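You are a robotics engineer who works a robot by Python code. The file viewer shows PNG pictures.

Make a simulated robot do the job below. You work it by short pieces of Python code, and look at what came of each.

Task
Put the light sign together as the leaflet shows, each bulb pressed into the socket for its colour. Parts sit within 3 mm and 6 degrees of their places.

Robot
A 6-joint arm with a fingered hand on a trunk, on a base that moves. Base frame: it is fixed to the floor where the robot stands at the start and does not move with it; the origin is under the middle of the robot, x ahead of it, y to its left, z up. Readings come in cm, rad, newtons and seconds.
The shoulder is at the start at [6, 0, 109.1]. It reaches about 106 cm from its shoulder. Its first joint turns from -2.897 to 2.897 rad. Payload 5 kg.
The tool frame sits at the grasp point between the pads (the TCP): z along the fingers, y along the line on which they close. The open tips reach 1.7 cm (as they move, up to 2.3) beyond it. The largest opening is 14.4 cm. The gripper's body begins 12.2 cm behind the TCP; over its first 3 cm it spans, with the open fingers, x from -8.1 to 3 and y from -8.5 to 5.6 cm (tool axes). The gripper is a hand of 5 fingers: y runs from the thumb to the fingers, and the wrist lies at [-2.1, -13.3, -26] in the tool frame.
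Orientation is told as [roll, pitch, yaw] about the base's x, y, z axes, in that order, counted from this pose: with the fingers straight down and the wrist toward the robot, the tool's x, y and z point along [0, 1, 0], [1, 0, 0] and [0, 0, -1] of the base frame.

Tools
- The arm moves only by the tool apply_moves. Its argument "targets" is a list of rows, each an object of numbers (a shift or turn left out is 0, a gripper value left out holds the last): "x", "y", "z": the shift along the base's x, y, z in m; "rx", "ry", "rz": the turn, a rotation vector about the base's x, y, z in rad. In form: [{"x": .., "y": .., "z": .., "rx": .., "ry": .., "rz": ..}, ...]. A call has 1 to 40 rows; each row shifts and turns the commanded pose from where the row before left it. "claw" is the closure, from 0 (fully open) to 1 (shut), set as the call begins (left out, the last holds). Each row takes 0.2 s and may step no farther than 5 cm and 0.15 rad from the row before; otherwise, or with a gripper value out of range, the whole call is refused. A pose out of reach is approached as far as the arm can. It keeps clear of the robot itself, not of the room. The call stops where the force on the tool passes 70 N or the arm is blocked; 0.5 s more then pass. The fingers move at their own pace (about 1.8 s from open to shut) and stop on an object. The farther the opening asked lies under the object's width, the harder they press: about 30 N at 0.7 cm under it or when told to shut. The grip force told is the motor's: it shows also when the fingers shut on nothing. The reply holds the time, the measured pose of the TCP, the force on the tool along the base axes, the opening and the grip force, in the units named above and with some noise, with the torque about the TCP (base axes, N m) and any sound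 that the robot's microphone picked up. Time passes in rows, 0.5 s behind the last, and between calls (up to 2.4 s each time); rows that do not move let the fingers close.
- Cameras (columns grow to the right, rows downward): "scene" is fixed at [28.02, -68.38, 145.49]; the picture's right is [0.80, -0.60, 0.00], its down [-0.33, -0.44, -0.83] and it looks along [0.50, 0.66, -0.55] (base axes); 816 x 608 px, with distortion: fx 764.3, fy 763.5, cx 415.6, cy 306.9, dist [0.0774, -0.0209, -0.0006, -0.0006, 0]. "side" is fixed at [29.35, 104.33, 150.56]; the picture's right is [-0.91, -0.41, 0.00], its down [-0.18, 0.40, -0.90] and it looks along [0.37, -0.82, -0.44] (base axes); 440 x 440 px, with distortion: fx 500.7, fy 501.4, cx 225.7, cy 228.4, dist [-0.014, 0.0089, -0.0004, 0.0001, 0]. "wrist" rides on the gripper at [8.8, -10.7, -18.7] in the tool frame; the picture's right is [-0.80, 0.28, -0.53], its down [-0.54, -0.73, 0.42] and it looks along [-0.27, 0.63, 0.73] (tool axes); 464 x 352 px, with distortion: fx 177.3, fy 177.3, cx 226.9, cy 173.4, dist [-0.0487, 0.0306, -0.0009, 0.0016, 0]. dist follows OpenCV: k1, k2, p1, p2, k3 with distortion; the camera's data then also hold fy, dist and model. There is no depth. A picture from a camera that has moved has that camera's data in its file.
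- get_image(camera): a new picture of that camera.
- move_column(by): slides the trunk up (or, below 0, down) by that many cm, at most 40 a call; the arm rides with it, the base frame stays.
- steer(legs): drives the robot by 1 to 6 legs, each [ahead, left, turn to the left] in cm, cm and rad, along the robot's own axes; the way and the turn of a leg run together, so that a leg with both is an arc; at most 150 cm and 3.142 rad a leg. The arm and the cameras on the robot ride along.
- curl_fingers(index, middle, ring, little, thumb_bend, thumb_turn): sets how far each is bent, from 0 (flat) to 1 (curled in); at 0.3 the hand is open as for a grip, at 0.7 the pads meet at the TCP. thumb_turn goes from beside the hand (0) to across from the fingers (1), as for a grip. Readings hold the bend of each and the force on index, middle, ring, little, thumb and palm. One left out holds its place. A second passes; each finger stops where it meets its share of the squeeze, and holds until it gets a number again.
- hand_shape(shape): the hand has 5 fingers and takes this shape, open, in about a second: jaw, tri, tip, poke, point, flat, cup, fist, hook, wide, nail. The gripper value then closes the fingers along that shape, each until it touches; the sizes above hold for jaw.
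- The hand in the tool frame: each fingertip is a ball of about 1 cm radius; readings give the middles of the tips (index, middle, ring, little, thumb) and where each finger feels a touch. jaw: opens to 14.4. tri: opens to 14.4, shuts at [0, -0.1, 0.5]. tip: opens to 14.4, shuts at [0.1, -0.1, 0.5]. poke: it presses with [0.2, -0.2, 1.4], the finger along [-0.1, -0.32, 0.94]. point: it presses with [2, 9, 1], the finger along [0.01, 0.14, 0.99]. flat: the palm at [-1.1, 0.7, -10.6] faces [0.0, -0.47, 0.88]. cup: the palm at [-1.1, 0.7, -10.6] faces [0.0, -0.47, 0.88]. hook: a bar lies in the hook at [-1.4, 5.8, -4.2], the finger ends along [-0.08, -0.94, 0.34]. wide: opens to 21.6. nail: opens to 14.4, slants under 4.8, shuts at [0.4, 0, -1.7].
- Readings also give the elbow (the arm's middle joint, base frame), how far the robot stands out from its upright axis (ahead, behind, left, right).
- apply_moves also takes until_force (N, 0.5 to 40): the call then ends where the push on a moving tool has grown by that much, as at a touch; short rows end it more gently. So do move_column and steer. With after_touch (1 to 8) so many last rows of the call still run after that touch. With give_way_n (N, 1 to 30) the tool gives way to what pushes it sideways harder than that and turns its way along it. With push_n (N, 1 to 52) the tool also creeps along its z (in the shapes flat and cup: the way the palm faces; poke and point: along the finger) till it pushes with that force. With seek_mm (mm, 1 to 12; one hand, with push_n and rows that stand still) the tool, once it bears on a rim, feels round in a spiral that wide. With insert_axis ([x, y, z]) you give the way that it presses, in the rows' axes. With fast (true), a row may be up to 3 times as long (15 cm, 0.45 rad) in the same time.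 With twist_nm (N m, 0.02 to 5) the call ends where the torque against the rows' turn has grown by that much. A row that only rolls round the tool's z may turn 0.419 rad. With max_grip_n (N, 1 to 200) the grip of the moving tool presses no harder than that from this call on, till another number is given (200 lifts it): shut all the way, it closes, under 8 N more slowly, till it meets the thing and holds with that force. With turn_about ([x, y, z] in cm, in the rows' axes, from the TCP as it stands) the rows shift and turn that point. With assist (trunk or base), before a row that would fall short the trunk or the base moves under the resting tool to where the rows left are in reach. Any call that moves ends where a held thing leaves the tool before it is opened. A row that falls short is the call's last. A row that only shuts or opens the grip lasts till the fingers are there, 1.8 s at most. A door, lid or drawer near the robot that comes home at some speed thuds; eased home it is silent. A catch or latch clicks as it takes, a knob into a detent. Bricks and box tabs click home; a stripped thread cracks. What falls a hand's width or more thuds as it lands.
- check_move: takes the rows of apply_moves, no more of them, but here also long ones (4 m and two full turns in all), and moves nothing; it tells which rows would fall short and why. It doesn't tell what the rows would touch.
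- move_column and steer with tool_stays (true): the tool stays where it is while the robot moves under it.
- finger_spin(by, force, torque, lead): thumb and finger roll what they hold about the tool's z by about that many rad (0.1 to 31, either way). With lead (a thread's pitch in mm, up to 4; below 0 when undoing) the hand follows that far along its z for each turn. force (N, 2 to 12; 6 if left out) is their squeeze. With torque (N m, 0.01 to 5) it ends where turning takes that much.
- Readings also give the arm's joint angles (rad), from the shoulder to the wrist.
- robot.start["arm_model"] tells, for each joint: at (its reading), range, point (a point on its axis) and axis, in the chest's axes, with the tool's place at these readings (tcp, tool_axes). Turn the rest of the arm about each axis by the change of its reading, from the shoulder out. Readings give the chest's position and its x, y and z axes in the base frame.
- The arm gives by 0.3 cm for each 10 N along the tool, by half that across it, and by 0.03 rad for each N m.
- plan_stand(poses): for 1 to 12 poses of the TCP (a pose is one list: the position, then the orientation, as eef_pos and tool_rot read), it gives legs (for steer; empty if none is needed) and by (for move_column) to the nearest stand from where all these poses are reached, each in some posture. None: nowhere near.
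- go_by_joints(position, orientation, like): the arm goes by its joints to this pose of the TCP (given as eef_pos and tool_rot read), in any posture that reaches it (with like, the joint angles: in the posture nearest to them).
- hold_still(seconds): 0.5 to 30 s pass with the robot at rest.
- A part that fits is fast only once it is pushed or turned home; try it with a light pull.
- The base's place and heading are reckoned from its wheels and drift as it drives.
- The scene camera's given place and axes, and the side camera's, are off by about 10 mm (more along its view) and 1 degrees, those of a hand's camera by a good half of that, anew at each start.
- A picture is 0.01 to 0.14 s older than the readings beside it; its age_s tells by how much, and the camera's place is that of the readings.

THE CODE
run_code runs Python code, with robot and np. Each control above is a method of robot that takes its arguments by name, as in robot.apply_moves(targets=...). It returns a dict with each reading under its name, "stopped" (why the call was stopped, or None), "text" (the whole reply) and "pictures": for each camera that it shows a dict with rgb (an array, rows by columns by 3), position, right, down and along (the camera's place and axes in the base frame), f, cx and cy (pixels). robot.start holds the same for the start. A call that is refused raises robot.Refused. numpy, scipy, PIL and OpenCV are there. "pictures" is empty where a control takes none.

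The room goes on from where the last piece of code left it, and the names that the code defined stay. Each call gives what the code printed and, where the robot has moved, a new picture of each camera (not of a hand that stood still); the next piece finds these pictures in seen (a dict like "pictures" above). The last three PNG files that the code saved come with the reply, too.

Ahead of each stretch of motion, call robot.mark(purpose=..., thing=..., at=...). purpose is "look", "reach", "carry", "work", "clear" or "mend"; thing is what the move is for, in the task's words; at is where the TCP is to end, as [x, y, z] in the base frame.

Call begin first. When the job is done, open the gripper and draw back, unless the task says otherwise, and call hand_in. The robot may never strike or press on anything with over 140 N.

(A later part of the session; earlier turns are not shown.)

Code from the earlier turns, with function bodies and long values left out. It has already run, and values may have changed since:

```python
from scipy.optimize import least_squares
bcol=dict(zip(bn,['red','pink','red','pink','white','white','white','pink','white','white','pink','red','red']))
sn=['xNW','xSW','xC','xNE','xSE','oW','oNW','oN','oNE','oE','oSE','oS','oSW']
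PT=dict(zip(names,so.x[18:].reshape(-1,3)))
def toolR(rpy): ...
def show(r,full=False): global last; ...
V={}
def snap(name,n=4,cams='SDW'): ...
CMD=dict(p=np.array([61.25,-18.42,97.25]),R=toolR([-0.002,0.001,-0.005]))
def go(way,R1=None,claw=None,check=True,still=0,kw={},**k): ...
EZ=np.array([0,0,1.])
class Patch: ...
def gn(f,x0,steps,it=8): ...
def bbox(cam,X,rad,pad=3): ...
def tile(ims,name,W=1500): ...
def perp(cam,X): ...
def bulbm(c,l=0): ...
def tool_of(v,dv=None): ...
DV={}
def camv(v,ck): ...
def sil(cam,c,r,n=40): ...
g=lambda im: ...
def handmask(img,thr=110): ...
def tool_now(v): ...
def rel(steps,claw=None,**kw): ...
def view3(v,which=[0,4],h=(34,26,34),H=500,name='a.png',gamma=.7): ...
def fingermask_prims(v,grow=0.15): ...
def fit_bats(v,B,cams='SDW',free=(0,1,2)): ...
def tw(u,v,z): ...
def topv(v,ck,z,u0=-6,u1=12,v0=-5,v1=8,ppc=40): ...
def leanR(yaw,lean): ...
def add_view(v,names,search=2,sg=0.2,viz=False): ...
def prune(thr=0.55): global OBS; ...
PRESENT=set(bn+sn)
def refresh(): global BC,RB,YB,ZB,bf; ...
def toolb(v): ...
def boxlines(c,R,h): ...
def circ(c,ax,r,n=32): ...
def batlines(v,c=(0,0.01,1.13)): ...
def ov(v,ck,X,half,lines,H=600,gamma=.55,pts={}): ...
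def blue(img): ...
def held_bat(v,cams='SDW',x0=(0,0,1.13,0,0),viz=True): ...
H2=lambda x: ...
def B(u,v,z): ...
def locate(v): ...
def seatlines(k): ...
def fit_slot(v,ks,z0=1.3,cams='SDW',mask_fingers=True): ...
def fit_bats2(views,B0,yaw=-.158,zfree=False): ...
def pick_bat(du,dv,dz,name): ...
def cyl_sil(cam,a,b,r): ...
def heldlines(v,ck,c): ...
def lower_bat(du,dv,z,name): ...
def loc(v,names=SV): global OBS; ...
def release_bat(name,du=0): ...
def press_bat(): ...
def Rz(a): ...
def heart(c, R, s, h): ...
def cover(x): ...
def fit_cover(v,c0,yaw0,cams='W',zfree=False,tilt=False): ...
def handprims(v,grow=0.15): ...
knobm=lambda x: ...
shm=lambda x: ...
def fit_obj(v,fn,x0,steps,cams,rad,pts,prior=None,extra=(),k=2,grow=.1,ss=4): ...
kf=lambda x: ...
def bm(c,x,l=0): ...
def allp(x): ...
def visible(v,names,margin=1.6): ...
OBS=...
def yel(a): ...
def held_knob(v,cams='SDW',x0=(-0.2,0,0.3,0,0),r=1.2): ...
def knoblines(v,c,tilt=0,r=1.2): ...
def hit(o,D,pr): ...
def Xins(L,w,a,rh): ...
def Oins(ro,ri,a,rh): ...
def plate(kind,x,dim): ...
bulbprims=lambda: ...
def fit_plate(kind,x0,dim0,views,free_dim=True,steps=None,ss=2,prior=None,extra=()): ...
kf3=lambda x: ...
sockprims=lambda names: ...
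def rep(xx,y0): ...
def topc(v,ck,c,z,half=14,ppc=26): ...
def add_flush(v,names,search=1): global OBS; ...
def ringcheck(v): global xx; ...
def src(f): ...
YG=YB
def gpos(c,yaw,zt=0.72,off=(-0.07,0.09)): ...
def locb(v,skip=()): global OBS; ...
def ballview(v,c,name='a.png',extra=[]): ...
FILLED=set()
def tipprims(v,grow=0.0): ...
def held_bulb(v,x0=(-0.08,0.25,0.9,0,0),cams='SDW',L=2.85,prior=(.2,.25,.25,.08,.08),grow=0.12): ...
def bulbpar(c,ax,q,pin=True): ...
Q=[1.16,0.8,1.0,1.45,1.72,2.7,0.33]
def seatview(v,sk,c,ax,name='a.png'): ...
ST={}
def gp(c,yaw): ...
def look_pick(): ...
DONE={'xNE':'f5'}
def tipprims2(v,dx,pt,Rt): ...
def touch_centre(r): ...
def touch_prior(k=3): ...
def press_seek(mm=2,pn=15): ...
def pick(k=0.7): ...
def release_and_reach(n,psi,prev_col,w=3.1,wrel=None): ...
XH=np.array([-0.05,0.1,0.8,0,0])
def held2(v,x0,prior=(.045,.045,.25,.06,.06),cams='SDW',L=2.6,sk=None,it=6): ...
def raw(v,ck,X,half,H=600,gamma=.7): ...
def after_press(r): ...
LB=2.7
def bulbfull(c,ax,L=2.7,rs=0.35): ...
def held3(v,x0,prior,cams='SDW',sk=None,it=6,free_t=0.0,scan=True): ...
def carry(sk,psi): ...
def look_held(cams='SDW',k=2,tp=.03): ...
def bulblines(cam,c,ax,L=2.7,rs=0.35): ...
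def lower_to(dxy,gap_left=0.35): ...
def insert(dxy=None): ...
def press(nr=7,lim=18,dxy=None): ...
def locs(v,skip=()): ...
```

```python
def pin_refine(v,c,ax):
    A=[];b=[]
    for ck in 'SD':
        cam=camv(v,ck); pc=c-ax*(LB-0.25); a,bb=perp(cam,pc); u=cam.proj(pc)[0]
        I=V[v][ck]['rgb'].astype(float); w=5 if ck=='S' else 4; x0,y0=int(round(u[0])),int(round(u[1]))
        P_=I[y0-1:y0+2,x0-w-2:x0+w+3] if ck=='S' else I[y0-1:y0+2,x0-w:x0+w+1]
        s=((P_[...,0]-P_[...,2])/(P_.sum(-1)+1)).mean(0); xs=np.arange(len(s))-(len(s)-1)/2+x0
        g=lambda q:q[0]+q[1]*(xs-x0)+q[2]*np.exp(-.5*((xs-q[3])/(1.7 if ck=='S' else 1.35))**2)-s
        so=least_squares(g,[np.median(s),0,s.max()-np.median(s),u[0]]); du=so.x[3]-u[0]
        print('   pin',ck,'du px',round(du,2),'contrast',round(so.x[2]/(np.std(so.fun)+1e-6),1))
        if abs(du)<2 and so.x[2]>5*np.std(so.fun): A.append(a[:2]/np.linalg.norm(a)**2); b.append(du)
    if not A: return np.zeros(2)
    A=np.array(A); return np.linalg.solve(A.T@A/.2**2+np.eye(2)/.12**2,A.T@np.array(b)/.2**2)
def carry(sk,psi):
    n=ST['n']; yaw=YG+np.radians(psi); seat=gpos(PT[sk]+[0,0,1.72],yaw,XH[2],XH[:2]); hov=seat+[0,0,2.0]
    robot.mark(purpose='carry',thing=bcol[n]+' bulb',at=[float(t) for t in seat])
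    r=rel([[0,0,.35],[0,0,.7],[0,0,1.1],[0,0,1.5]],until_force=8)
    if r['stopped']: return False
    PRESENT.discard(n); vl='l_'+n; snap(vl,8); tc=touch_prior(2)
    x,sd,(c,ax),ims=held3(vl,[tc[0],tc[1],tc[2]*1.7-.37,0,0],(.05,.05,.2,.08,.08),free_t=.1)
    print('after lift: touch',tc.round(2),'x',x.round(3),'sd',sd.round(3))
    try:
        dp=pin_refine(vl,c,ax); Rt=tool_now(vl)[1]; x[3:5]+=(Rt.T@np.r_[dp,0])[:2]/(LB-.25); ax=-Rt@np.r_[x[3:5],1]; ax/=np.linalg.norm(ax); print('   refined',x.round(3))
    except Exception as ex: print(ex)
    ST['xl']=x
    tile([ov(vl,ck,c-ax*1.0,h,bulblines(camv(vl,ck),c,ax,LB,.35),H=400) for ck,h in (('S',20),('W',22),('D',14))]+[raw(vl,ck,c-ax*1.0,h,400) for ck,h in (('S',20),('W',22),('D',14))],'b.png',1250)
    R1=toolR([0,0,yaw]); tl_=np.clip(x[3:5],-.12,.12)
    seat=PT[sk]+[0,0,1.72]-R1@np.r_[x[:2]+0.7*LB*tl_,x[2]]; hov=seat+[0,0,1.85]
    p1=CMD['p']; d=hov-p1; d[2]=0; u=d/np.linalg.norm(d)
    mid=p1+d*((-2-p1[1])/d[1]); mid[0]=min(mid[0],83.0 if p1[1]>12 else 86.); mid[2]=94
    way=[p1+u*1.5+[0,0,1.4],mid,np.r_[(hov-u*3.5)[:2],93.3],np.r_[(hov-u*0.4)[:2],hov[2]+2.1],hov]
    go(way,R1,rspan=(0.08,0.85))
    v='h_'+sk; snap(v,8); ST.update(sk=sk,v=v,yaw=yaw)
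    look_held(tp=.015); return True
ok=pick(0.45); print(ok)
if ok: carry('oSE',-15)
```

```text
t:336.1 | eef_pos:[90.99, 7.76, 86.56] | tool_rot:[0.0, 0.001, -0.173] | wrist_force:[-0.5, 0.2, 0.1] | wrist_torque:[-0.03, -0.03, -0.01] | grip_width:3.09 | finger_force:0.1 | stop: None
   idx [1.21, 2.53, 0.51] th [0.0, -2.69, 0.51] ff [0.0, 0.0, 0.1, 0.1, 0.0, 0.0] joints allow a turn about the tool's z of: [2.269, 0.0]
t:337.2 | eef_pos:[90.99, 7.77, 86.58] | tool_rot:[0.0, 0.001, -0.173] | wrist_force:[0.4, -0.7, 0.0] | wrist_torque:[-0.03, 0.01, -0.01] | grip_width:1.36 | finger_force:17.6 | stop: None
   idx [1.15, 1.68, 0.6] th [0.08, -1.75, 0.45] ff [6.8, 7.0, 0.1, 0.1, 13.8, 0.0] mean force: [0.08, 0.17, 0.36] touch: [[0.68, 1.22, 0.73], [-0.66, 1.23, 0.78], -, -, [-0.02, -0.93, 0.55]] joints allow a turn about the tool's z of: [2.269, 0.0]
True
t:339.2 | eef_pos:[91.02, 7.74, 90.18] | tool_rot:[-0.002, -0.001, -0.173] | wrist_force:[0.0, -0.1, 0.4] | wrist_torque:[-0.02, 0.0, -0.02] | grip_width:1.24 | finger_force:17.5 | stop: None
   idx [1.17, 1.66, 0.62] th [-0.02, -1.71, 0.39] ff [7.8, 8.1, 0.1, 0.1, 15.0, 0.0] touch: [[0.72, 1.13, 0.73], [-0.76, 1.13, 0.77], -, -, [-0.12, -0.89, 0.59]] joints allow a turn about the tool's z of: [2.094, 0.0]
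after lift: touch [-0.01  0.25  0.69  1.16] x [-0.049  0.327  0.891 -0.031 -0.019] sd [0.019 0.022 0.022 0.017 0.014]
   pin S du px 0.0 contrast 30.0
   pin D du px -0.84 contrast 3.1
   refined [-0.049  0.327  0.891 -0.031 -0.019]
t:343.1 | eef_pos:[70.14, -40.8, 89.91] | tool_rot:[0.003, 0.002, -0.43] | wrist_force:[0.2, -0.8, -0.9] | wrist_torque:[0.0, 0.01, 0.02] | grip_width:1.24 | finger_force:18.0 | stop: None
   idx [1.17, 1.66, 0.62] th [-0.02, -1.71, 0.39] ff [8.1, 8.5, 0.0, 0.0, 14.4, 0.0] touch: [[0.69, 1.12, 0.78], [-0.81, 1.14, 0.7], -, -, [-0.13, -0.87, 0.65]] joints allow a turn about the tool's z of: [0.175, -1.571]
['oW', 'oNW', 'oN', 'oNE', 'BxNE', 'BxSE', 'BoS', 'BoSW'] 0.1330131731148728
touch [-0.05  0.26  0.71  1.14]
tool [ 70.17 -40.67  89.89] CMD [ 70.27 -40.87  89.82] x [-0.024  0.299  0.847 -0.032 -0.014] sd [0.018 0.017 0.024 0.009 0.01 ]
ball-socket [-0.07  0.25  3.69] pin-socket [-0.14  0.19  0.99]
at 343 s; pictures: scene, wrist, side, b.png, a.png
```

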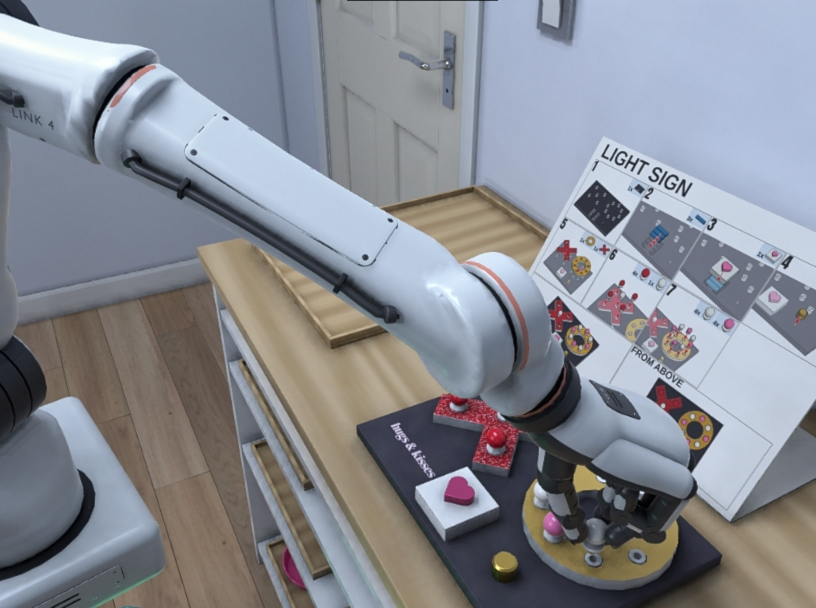

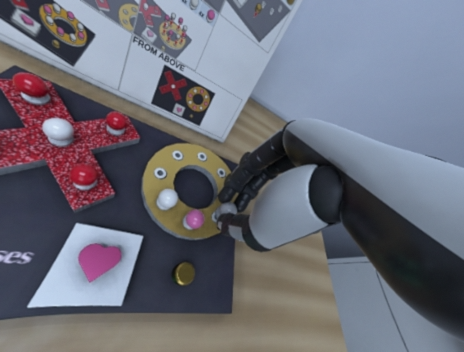

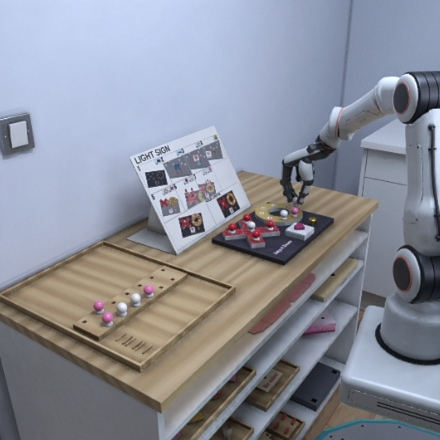

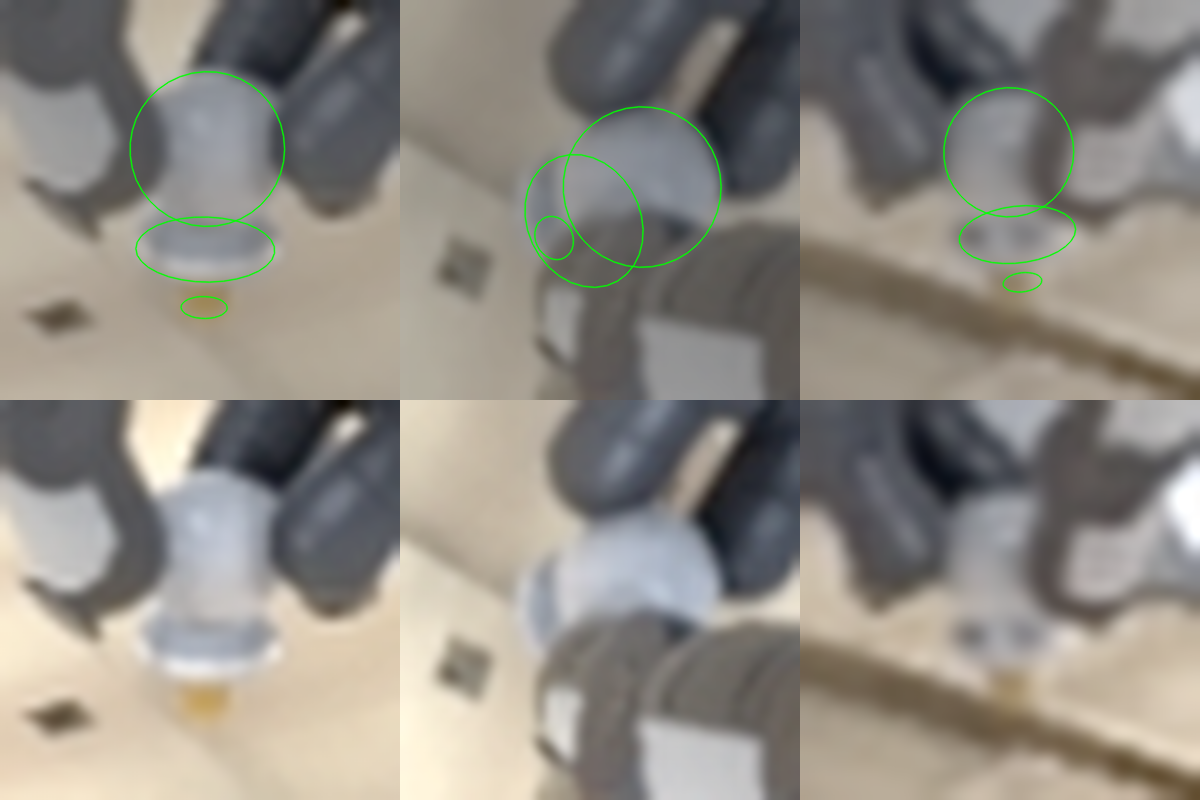

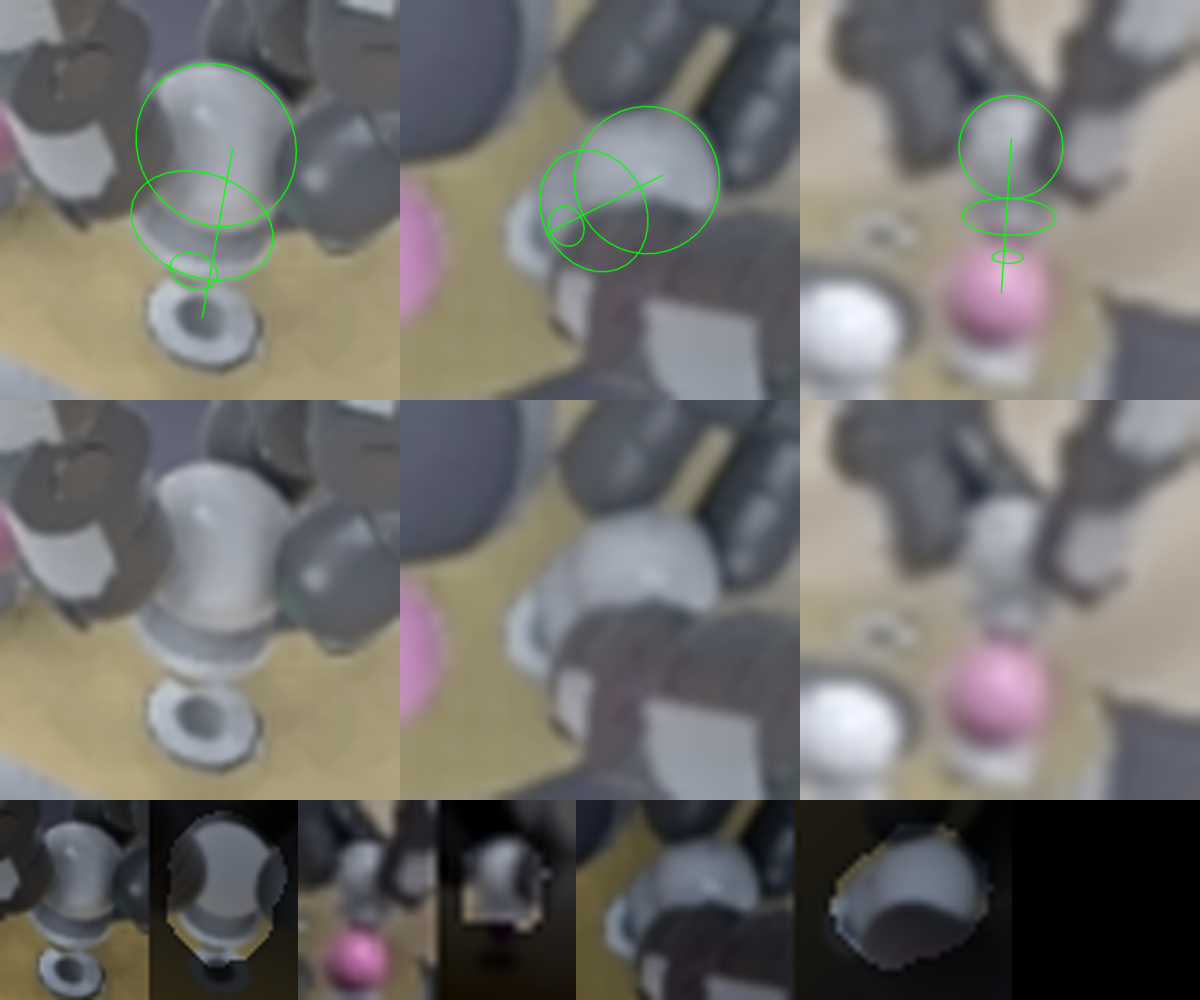

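```python
ST['xl'][3:]=[0.005,0.0]
def lower_to(dxy,gap_left=0.35):
    sk=ST['sk']; h=np.r_[dxy,0]; z=np.array([0,0,-(ST['pin'][2]-PT[sk][2]-gap_left)])
    r=rel([h*.6+z*.35,h*.4+z*.4,z*.25],until_force=4.5)
    v='m_'+sk; snap(v,8); ST['v']=v; look_held(tp=.015)
lower_to(np.array([0.02,-0.16]))
```

```text
t:344.0 | eef_pos:[70.15, -40.82, 89.13] | tool_rot:[0.003, 0.002, -0.43] | wrist_force:[0.2, -0.7, 0.0] | wrist_torque:[0.0, -0.01, 0.01] | grip_width:1.08 | finger_force:18.0 | stop: None
   idx [1.25, 1.61, 0.61] th [0.09, -1.59, 0.32] ff [8.2, 8.3, 0.0, 0.1, 14.9, 0.0] touch: [[0.8, 1.12, 0.71], [-0.71, 1.12, 0.79], -, -, [-0.06, -0.79, 0.66]] joints allow a turn about the tool's z of: [0.175, -1.571]
['oW', 'oNW', 'oN', 'oNE', 'BxNE', 'BxSE', 'BoS', 'BoSW'] 0.1944497343508054
touch [0.01 0.3  0.72 1.12]
tool [ 70.21 -40.95  89.18] CMD [ 70.29 -41.03  89.17] x [-0.005  0.31   0.829  0.004 -0.008] sd [0.017 0.019 0.025 0.011 0.01 ]
ball-socket [-0.02 -0.    3.01] pin-socket [-0.04  0.02  0.31]
at 344 s; pictures: scene, wrist, side, a.png
```

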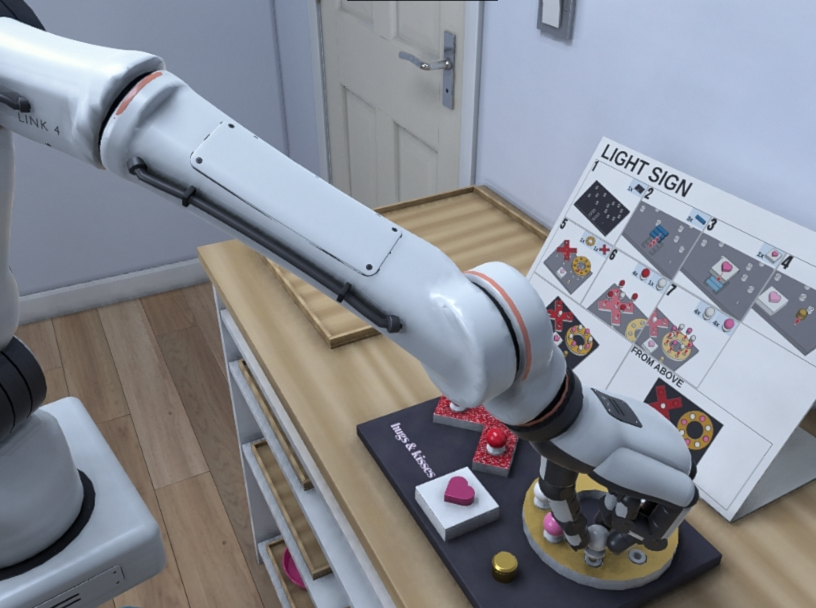

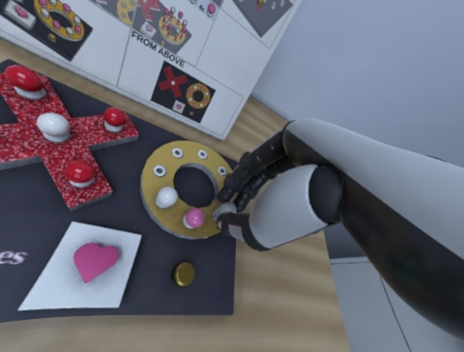

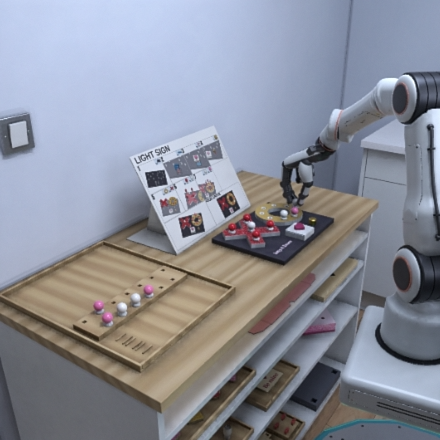

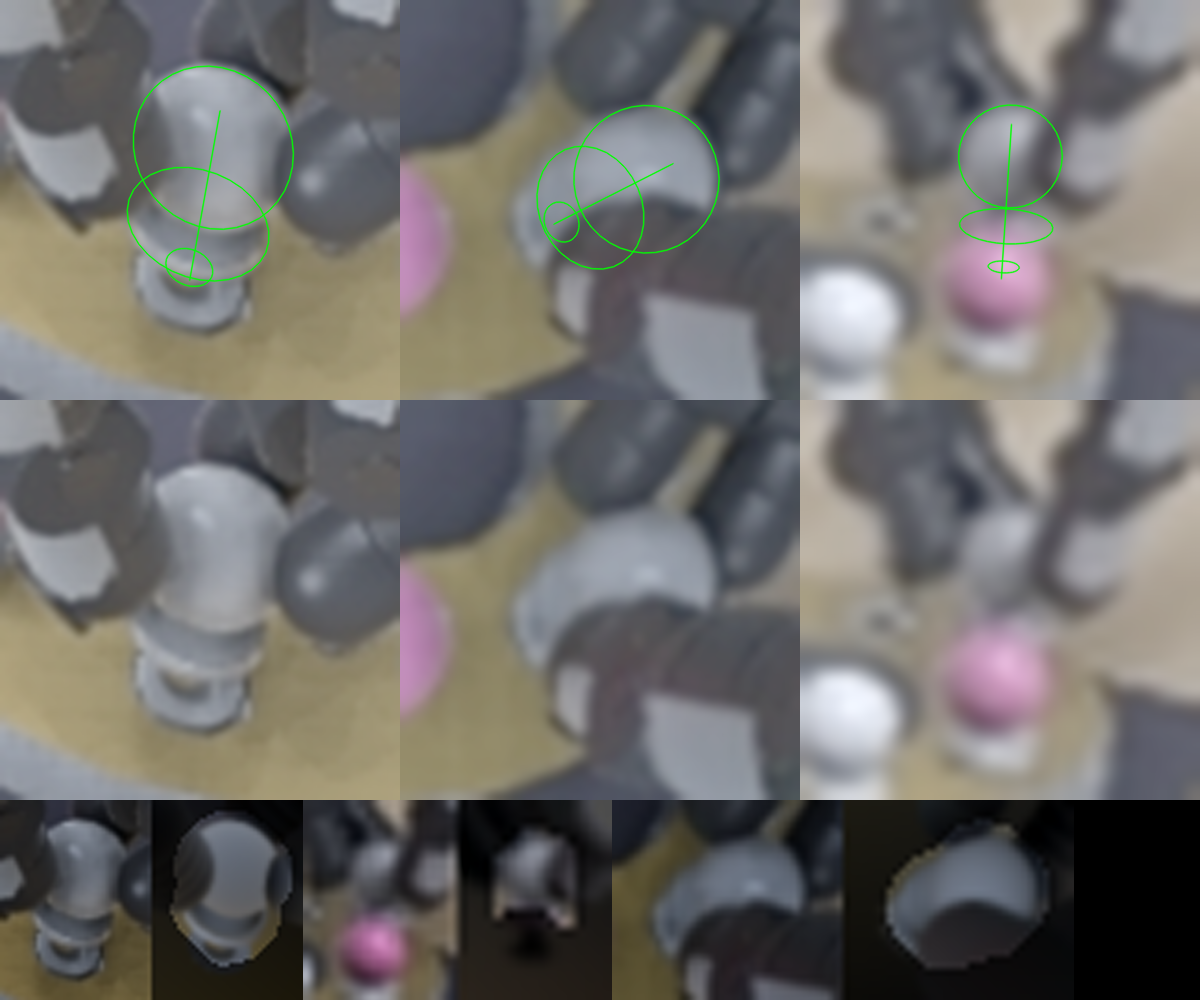

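```python
def insert(dxy=None):
    sk,n=ST['sk'],ST['n']
    if dxy is None:
        e=0.65*(ST['pin']-PT[sk])+0.35*(ST['c']-PT[sk]); dxy=-e[:2]-0.45*(CMD['p']-ST['pt'])[:2]
    h=np.r_[dxy,0]; gap=ST['pin'][2]-PT[sk][2]; z=np.array([0,0,-1.]); z0=0.5*(last['eef_pos'][2]+ST['pt'][2])
    print('shift',h.round(2))
    rows=[h*.7+z*gap*.3,h*.3+z*gap*.3,z*gap*.25,z*(gap*.15+.08),z*.17,z*.17] if gap>0.6 else [h+z*gap*.5,z*(gap*.5+.06),z*.18,z*.18]
    r=rel(rows,until_force=4.5)
    depth=z0-r['eef_pos'][2]-gap; F=np.array(r['wrist_force'])
    print('pin depth',round(depth,2),'force',F)
    if r['stopped'] is None and depth>0.05 and F[2]<4.2: return press()
    snap('i_'+sk,8); ST['v']='i_'+sk; look_held(); return False
insert()
```

```text
shift [0.   0.02 0.  ]
t:345.2 | eef_pos:[70.23, -41.03, 88.97] | tool_rot:[0.003, 0.002, -0.43] | wrist_force:[0.4, -0.2, 0.2] | wrist_torque:[0.01, 0.01, 0.01] | grip_width:1.07 | finger_force:18.1 | stop: stopped in row 4: the force on the tool changed by as much as was asked; the commanded pose now lies on the row's line, as far along as the tool got
   idx [1.25, 1.61, 0.61] th [0.09, -1.59, 0.32] ff [8.5, 8.4, 0.0, 0.0, 15.0, 0.1] touch: [[0.8, 1.16, 0.72], [-0.68, 1.1, 0.7], -, -, [-0.16, -0.8, 0.7]] joints allow a turn about the tool's z of: [0.175, -1.571] stopped in row 4: the force on the tool changed by as much as was asked; the commanded pose now lies on the row's line, as far along as the tool got
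pin depth -0.13 force [ 0.4 -0.2  0.2]
['oW', 'oNW', 'oN', 'oNE', 'BxNE', 'BxSE', 'BoS', 'BoSW'] 0.1443822422198517
touch [0.08 0.3  0.71 1.12]
tool [ 70.24 -41.02  89.02] CMD [ 70.23 -41.03  88.97] x [ 0.002  0.319  0.852  0.    -0.023] sd [0.018 0.017 0.023 0.013 0.013]
ball-socket [ 0.01 -0.06  2.84] pin-socket [-0.05 -0.03  0.14]
at 345 s; pictures: scene, wrist, side, a.png
```

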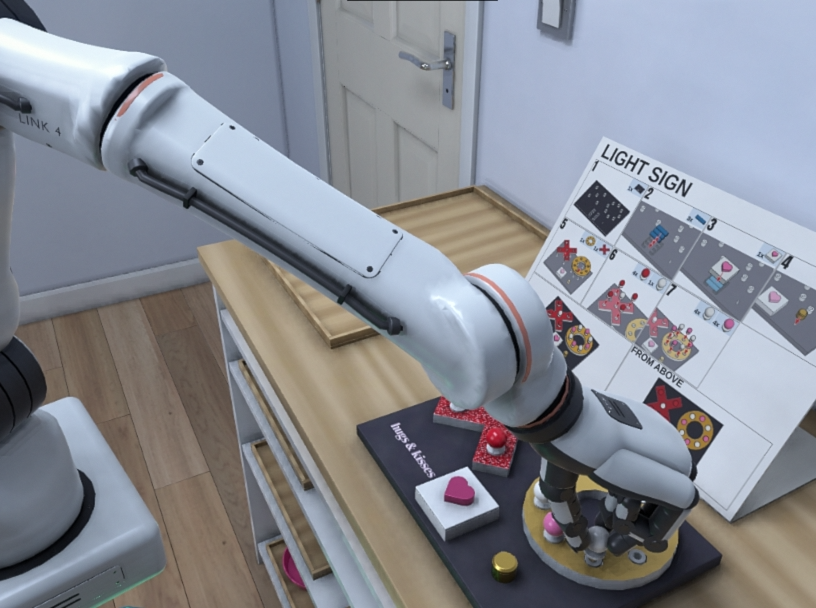

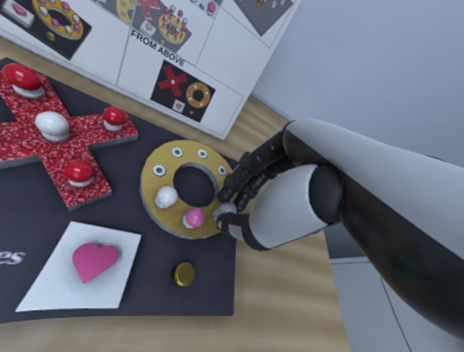

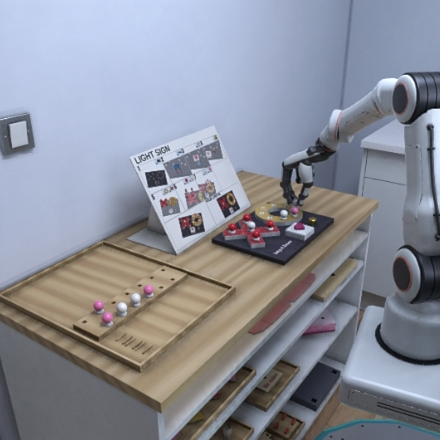

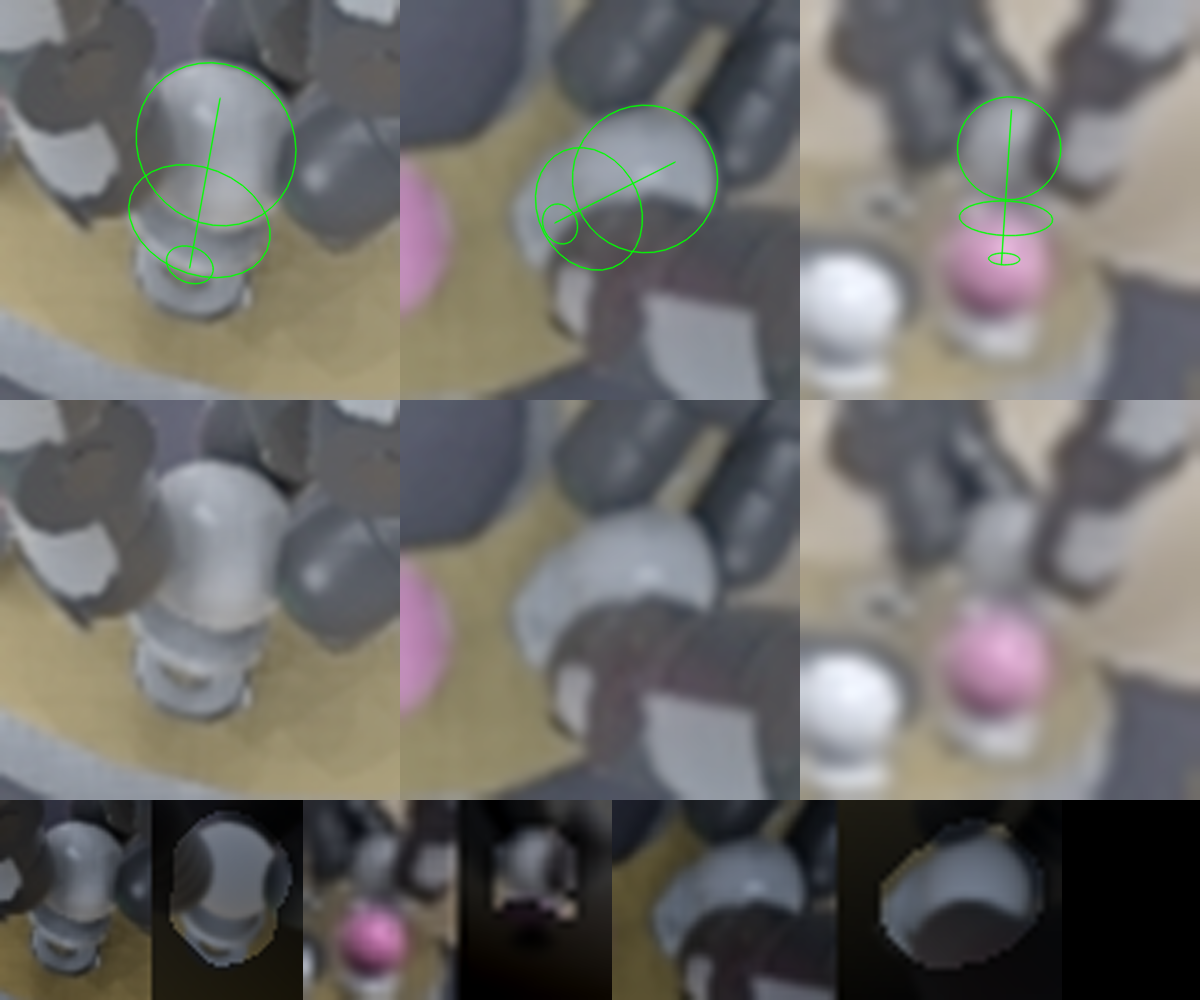

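```python
def press_seek(mm=2,pn=17):
    sk,n=ST['sk'],ST['n']
    robot.mark(purpose='work',thing=bcol[n]+' bulb',at=[float(t) for t in CMD['p']-[0,0,1.0]])
    r=rel([[0,0,0]]*2,push_n=pn,seek_mm=mm,max_grip_n=24,claw=1)
    return after_press(r)
press_seek(2,17)
```

```text
t:350.2 | eef_pos:[70.24, -40.97, 87.97] | tool_rot:[-0.013, 0.002, -0.431] | wrist_force:[-1.7, 2.5, 3.1] | wrist_torque:[0.07, 0.02, -0.02] | grip_width:1.16 | finger_force:24.0 | stop: stopped in row 2: it sank and bears again, or is held from two sides; the commanded pose is now the measured one
   idx [1.3, 1.52, 0.5] th [0.09, -1.59, 0.32] ff [12.5, 11.5, 0.0, 0.0, 23.2, 0.0] mean force: [-0.88, 0.32, 6.25] touch: [[0.84, 0.94, 0.73], [-0.82, 1.04, 0.62], -, -, [0.04, -0.86, 0.64]] joints allow a turn about the tool's z of: [0.175, -1.571] the tool went since the first touch: [-0.01, 0.01, -0.57] heard: snap stopped in row 2: it sank and bears again, or is held from two sides; the commanded pose is now the measured one
TCP over socket 2.66 ball (touch) [ 0.03 -0.09  1.9 ]
SNAP
at 350 s; pictures: scene, wrist, side, a.png
```

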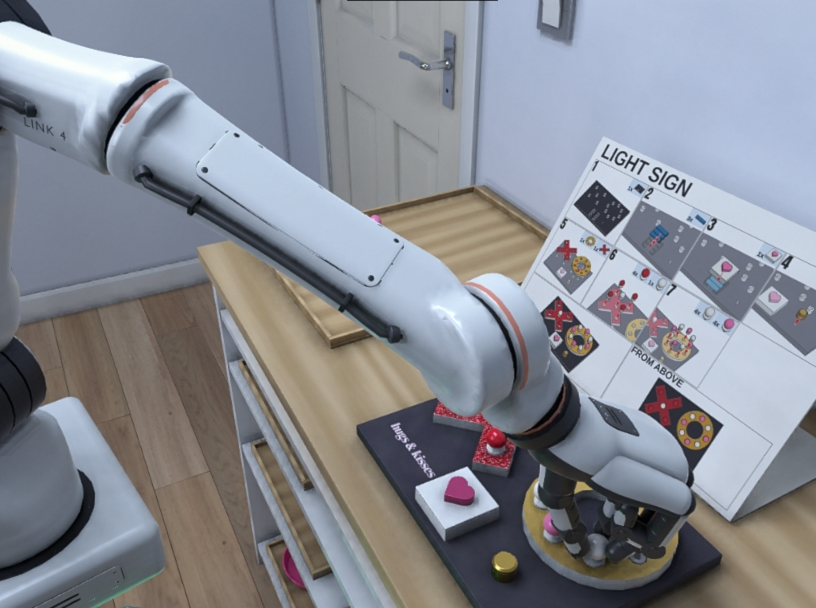

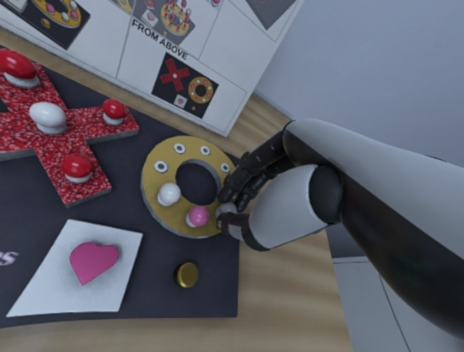

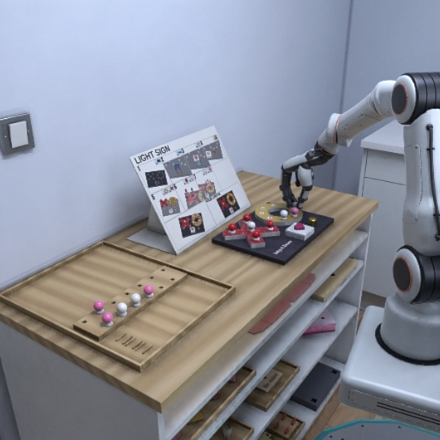

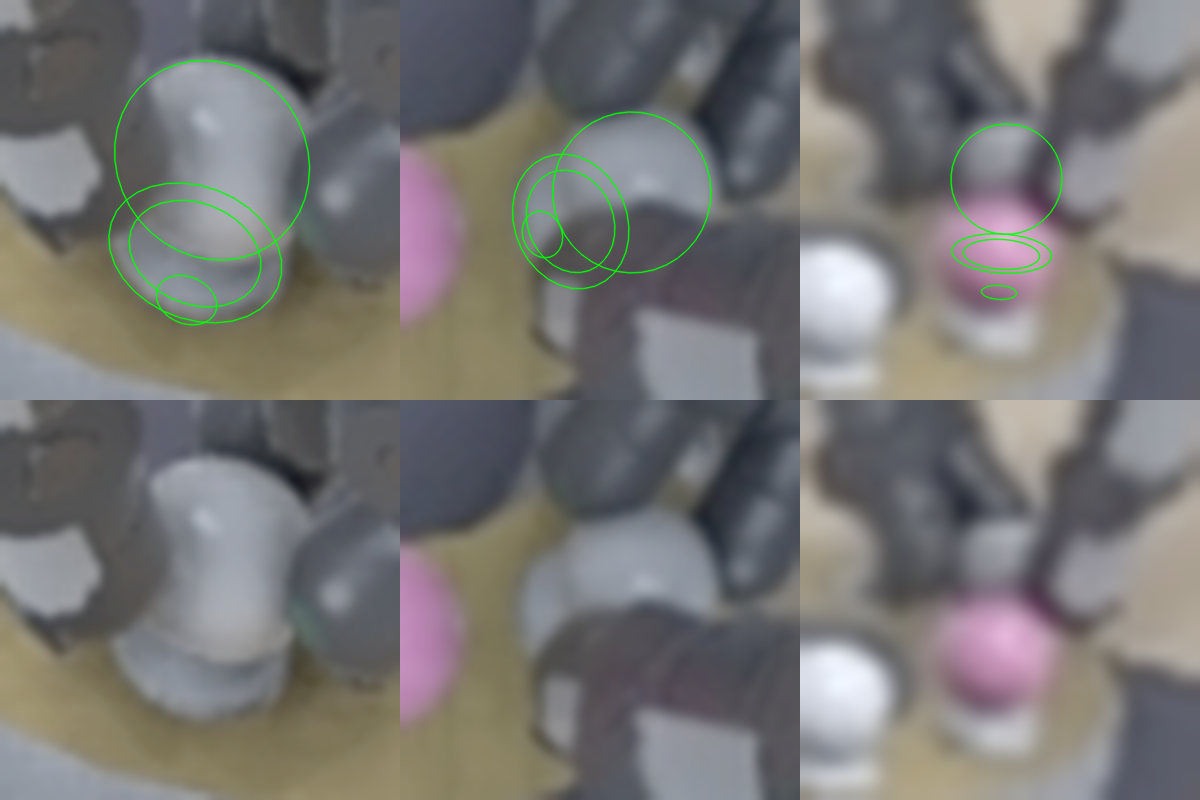

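```python
release_and_reach('b1',0,'white')
def check_seated(names=None,v='chk',n=8):
    snap(v,n,cams='SD'); out=[]
    for s in (names or [s for s in sn if s in FILLED]):
        c0=PT[s]+[0,0,1.72]; ps=[]
        oth=[pr for m in FILLED if m!=s for pr in bulbm(PT[m]+[0,0,1.72])]
        for ck in 'SD':
            cam=camv(v,ck); p=Patch(cam,V[v][ck]['rgb'],bbox(cam,[c0,c0-EZ*1.2],1.5),ss=4); p.m&=p.near(bulbpar(c0,EZ,Q,False),2)&~p.near(oth,1 if ck=='S' else 0)
            if p.m.sum()>25: ps.append(p)
        x,e,sd=gn(lambda x:np.concatenate([p.res(bulbpar(c0+x,EZ,Q,False)) for p in ps]),[0,0,0],[.03]*3)
        xz,e,sdz=gn(lambda x:ps[0].res(bulbpar(c0+EZ*x[0],EZ,Q,False)),[0],[.03])
        print(s,bcol[DONE[s]],'off seat',x.round(2),'sd',sd.round(2),'height only',xz.round(2)); out.append(ps[0].viz(bulbpar(c0+x,EZ,Q,False),200))
    tile(out,'b.png',1700)
check_seated()
```

```text
t:351.4 | eef_pos:[70.32, -41.05, 90.81] | tool_rot:[-0.013, 0.002, -0.431] | wrist_force:[0.8, 0.2, -0.3] | wrist_torque:[0.0, -0.02, 0.03] | grip_width:3.0 | finger_force:0.0 | stop: None
   idx [1.19, 2.44, 0.57] th [0.06, -2.65, 0.38] ff [0.1, 0.0, 0.1, 0.1, 0.0, 0.0] joints allow a turn about the tool's z of: [0.175, -1.571]
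t:355.7 | eef_pos:[94.86, 30.32, 88.28] | tool_rot:[-0.007, 0.002, -0.176] | wrist_force:[-0.6, 1.1, 0.0] | wrist_torque:[-0.03, 0.01, 0.02] | grip_width:3.17 | finger_force:0.0 | stop: None
   idx [1.19, 2.44, 0.57] th [0.06, -2.65, 0.38] ff [0.0, 0.0, 0.0, 0.1, 0.0, 0.0] joints allow a turn about the tool's z of: [1.222, -2.094]
(['f0'], np.float64(0.011521381256681236))
bulb [94.78 29.99 85.71] vs map [-0.15 -0.08  0.01] sd [0.02  0.018] tool [94.98 30.47 88.28] [-0.006  0.001 -0.178] move [-0.38 -0.36 -1.73]
xNW red off seat [-0.01  0.01 -0.01] sd [0.02 0.02 0.02] height only [-0.01]
xSW red off seat [0. 0. 0.] sd [0.02 0.02 0.02] height only [0.]
xC white off seat [-0.    0.01  0.01] sd [0.01 0.01 0.01] height only [0.02]
xNE red off seat [-0.08 -0.06  0.11] sd [0.02 0.02 0.02] height only [0.03]
xSE red off seat [ 0.03  0.06 -0.04] sd [0.02 0.02 0.03] height only [0.03]
oSE white off seat [ 0.02 -0.07  0.1 ] sd [0.02 0.01 0.03] height only [0.02]
oS pink off seat [-0.09 -0.01  0.07] sd [0.02 0.01 0.02] height only [0.]
oSW white off seat [-0.03  0.01  0.02] sd [0.02 0.01 0.02] height only [0.]
at 356 s; pictures: scene, wrist, side, a.png, b.png
```

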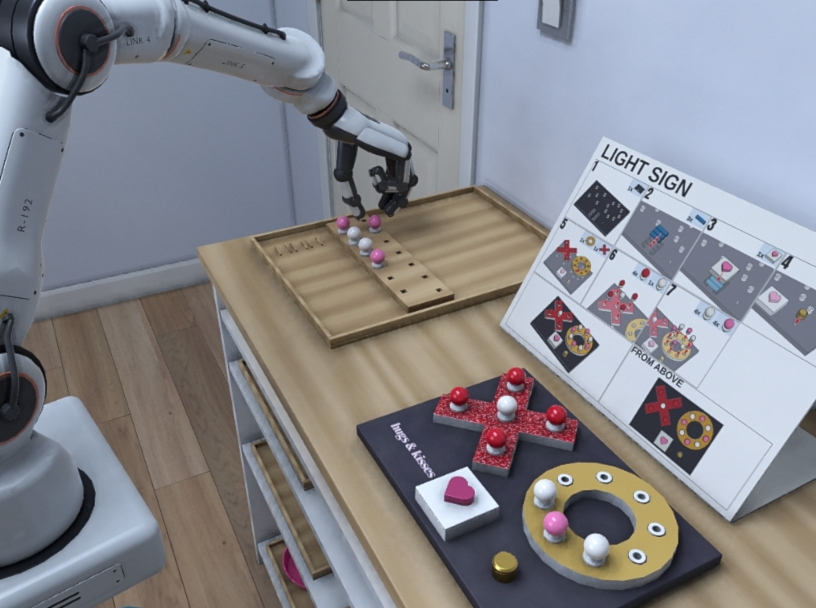

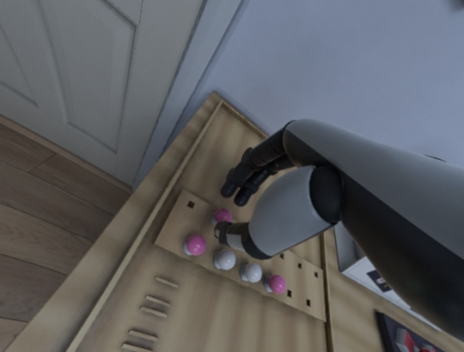

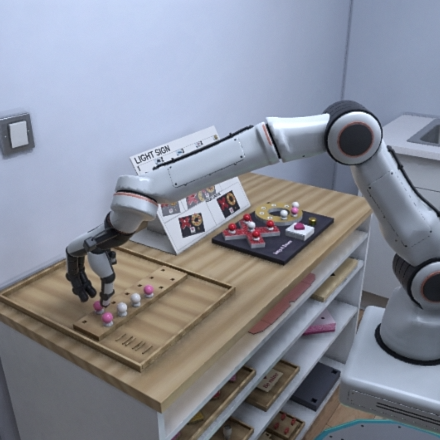

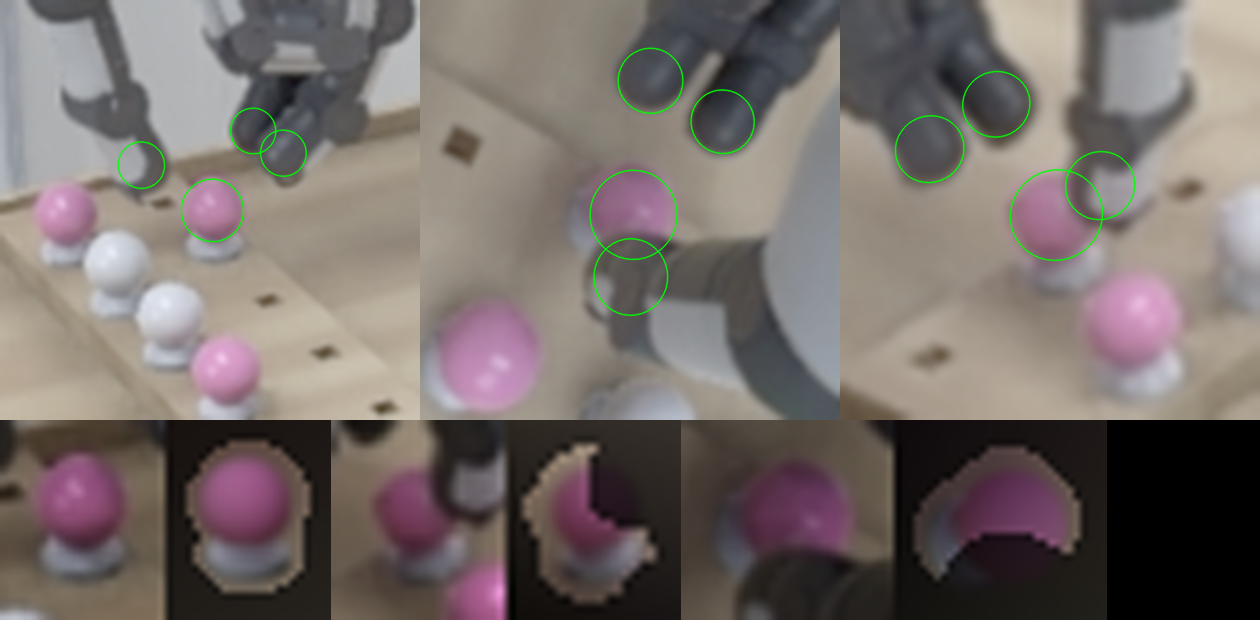

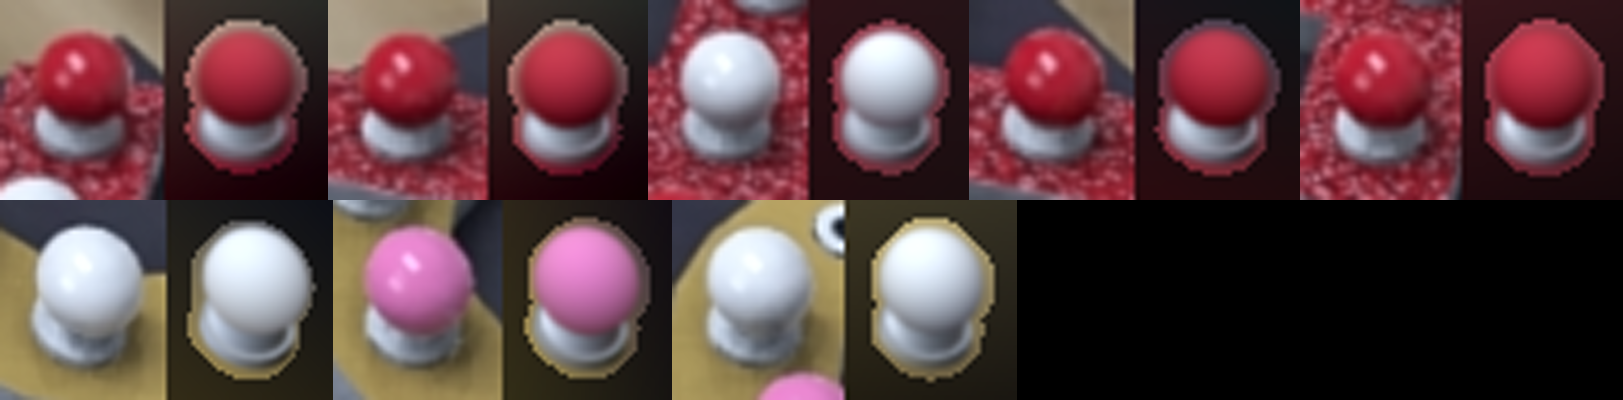

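```python
def pick(k=0.5,wl=0.5):
    n,yaw,v=ST['n'],ST['yaw'],ST['v']; pt=wl*tool_now(v)[0]+(1-wl)*np.array(V[v]['r']['eef_pos'])
    d=(gp(ST['c'],yaw)-CMD['p'])+k*(CMD['p']-pt); print('down by',d.round(2))
    h=np.array([d[0],d[1],0]); z=np.array([0,0,d[2]])
    r=rel([h*.6+z*.25,h*.4+z*.35,z*.25,z*.15],until_force=4)
    if r['stopped']: return False
    r=rel([[0,0,0]],claw=1,max_grip_n=18)
    ff=r['finger forces']
    ST['grip']=r
    return min(ff[0],ff[1],ff[4])>1.5 and r['grip_width']>0.9
ST['c']=np.array([94.81,29.99,85.71])
ok=pick(0.5,0.3); print(ok)
if ok: carry('oW',-22)
```

```text
down by [-0.2  -0.17 -1.81]
t:357.8 | eef_pos:[94.68, 29.92, 86.43] | tool_rot:[-0.006, -0.001, -0.174] | wrist_force:[0.1, 0.1, -0.1] | wrist_torque:[0.01, -0.01, -0.02] | grip_width:3.17 | finger_force:0.0 | stop: None
   idx [1.19, 2.44, 0.57] th [0.06, -2.65, 0.38] ff [0.0, 0.1, 0.0, 0.0, 0.0, 0.1] joints allow a turn about the tool's z of: [1.396, -0.349]
t:359.1 | eef_pos:[94.7, 29.92, 86.45] | tool_rot:[-0.006, -0.001, -0.174] | wrist_force:[0.0, 0.2, 0.2] | wrist_torque:[0.05, 0.01, 0.01] | grip_width:1.57 | finger_force:10.5 | stop: None
   idx [1.17, 1.56, 0.59] th [-0.01, -2.1, 0.42] ff [1.9, 2.1, 0.0, 0.0, 4.5, 0.1] mean force: [0.3, -0.01, 0.39] touch: [[0.54, 0.94, 0.79], [-0.68, 0.85, 0.67], -, -, [0.01, -1.18, 0.59]] joints allow a turn about the tool's z of: [1.396, -0.349]
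True
t:361.0 | eef_pos:[94.69, 29.85, 90.08] | tool_rot:[-0.004, -0.001, -0.176] | wrist_force:[0.2, -0.3, -0.6] | wrist_torque:[0.03, -0.02, 0.01] | grip_width:1.29 | finger_force:12.3 | stop: None
   idx [1.18, 1.39, 0.52] th [-0.07, -1.85, 0.41] ff [5.3, 6.5, 0.0, 0.0, 10.8, 0.1] touch: [[0.73, 0.91, 0.69], [-0.83, 0.91, 0.66], -, -, [-0.14, -1.1, 0.56]] joints allow a turn about the tool's z of: [1.222, -2.094]
after lift: touch [-0.03  0.02  0.65  1.15] x [-0.024  0.087  0.788  0.008  0.001] sd [0.024 0.03  0.036 0.017 0.017]
   pin S du px 0.53 contrast 8.9
   pin D du px -1.04 contrast 5.4
   refined [-0.024  0.087  0.788  0.065  0.067]
t:364.9 | eef_pos:[75.89, -32.5, 89.67] | tool_rot:[0.002, 0.0, -0.559] | wrist_force:[0.2, 0.4, 0.7] | wrist_torque:[-0.03, 0.01, -0.02] | grip_width:1.29 | finger_force:12.2 | stop: None
   idx [1.18, 1.39, 0.52] th [-0.07, -1.85, 0.41] ff [6.2, 8.2, 0.0, 0.0, 11.7, 0.0] touch: [[0.7, 0.98, 0.71], [-0.8, 0.86, 0.71], -, -, [-0.07, -1.12, 0.56]] joints allow a turn about the tool's z of: [0.0, -1.92]
['BxNW', 'BxC', 'BxNE', 'BxSE'] 0.17814011518532644
touch [-0.    0.04  0.65  1.16]
tool [ 75.86 -32.57  89.64] CMD [ 75.78 -32.31  89.72] x [-0.034  0.036  0.788  0.054  0.06 ] sd [0.017 0.019 0.021 0.009 0.009]
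ball-socket [-0.15 -0.28  3.54] pin-socket [ 0.06 -0.24  0.85]
at 365 s; pictures: scene, wrist, side, b.png, a.png
```

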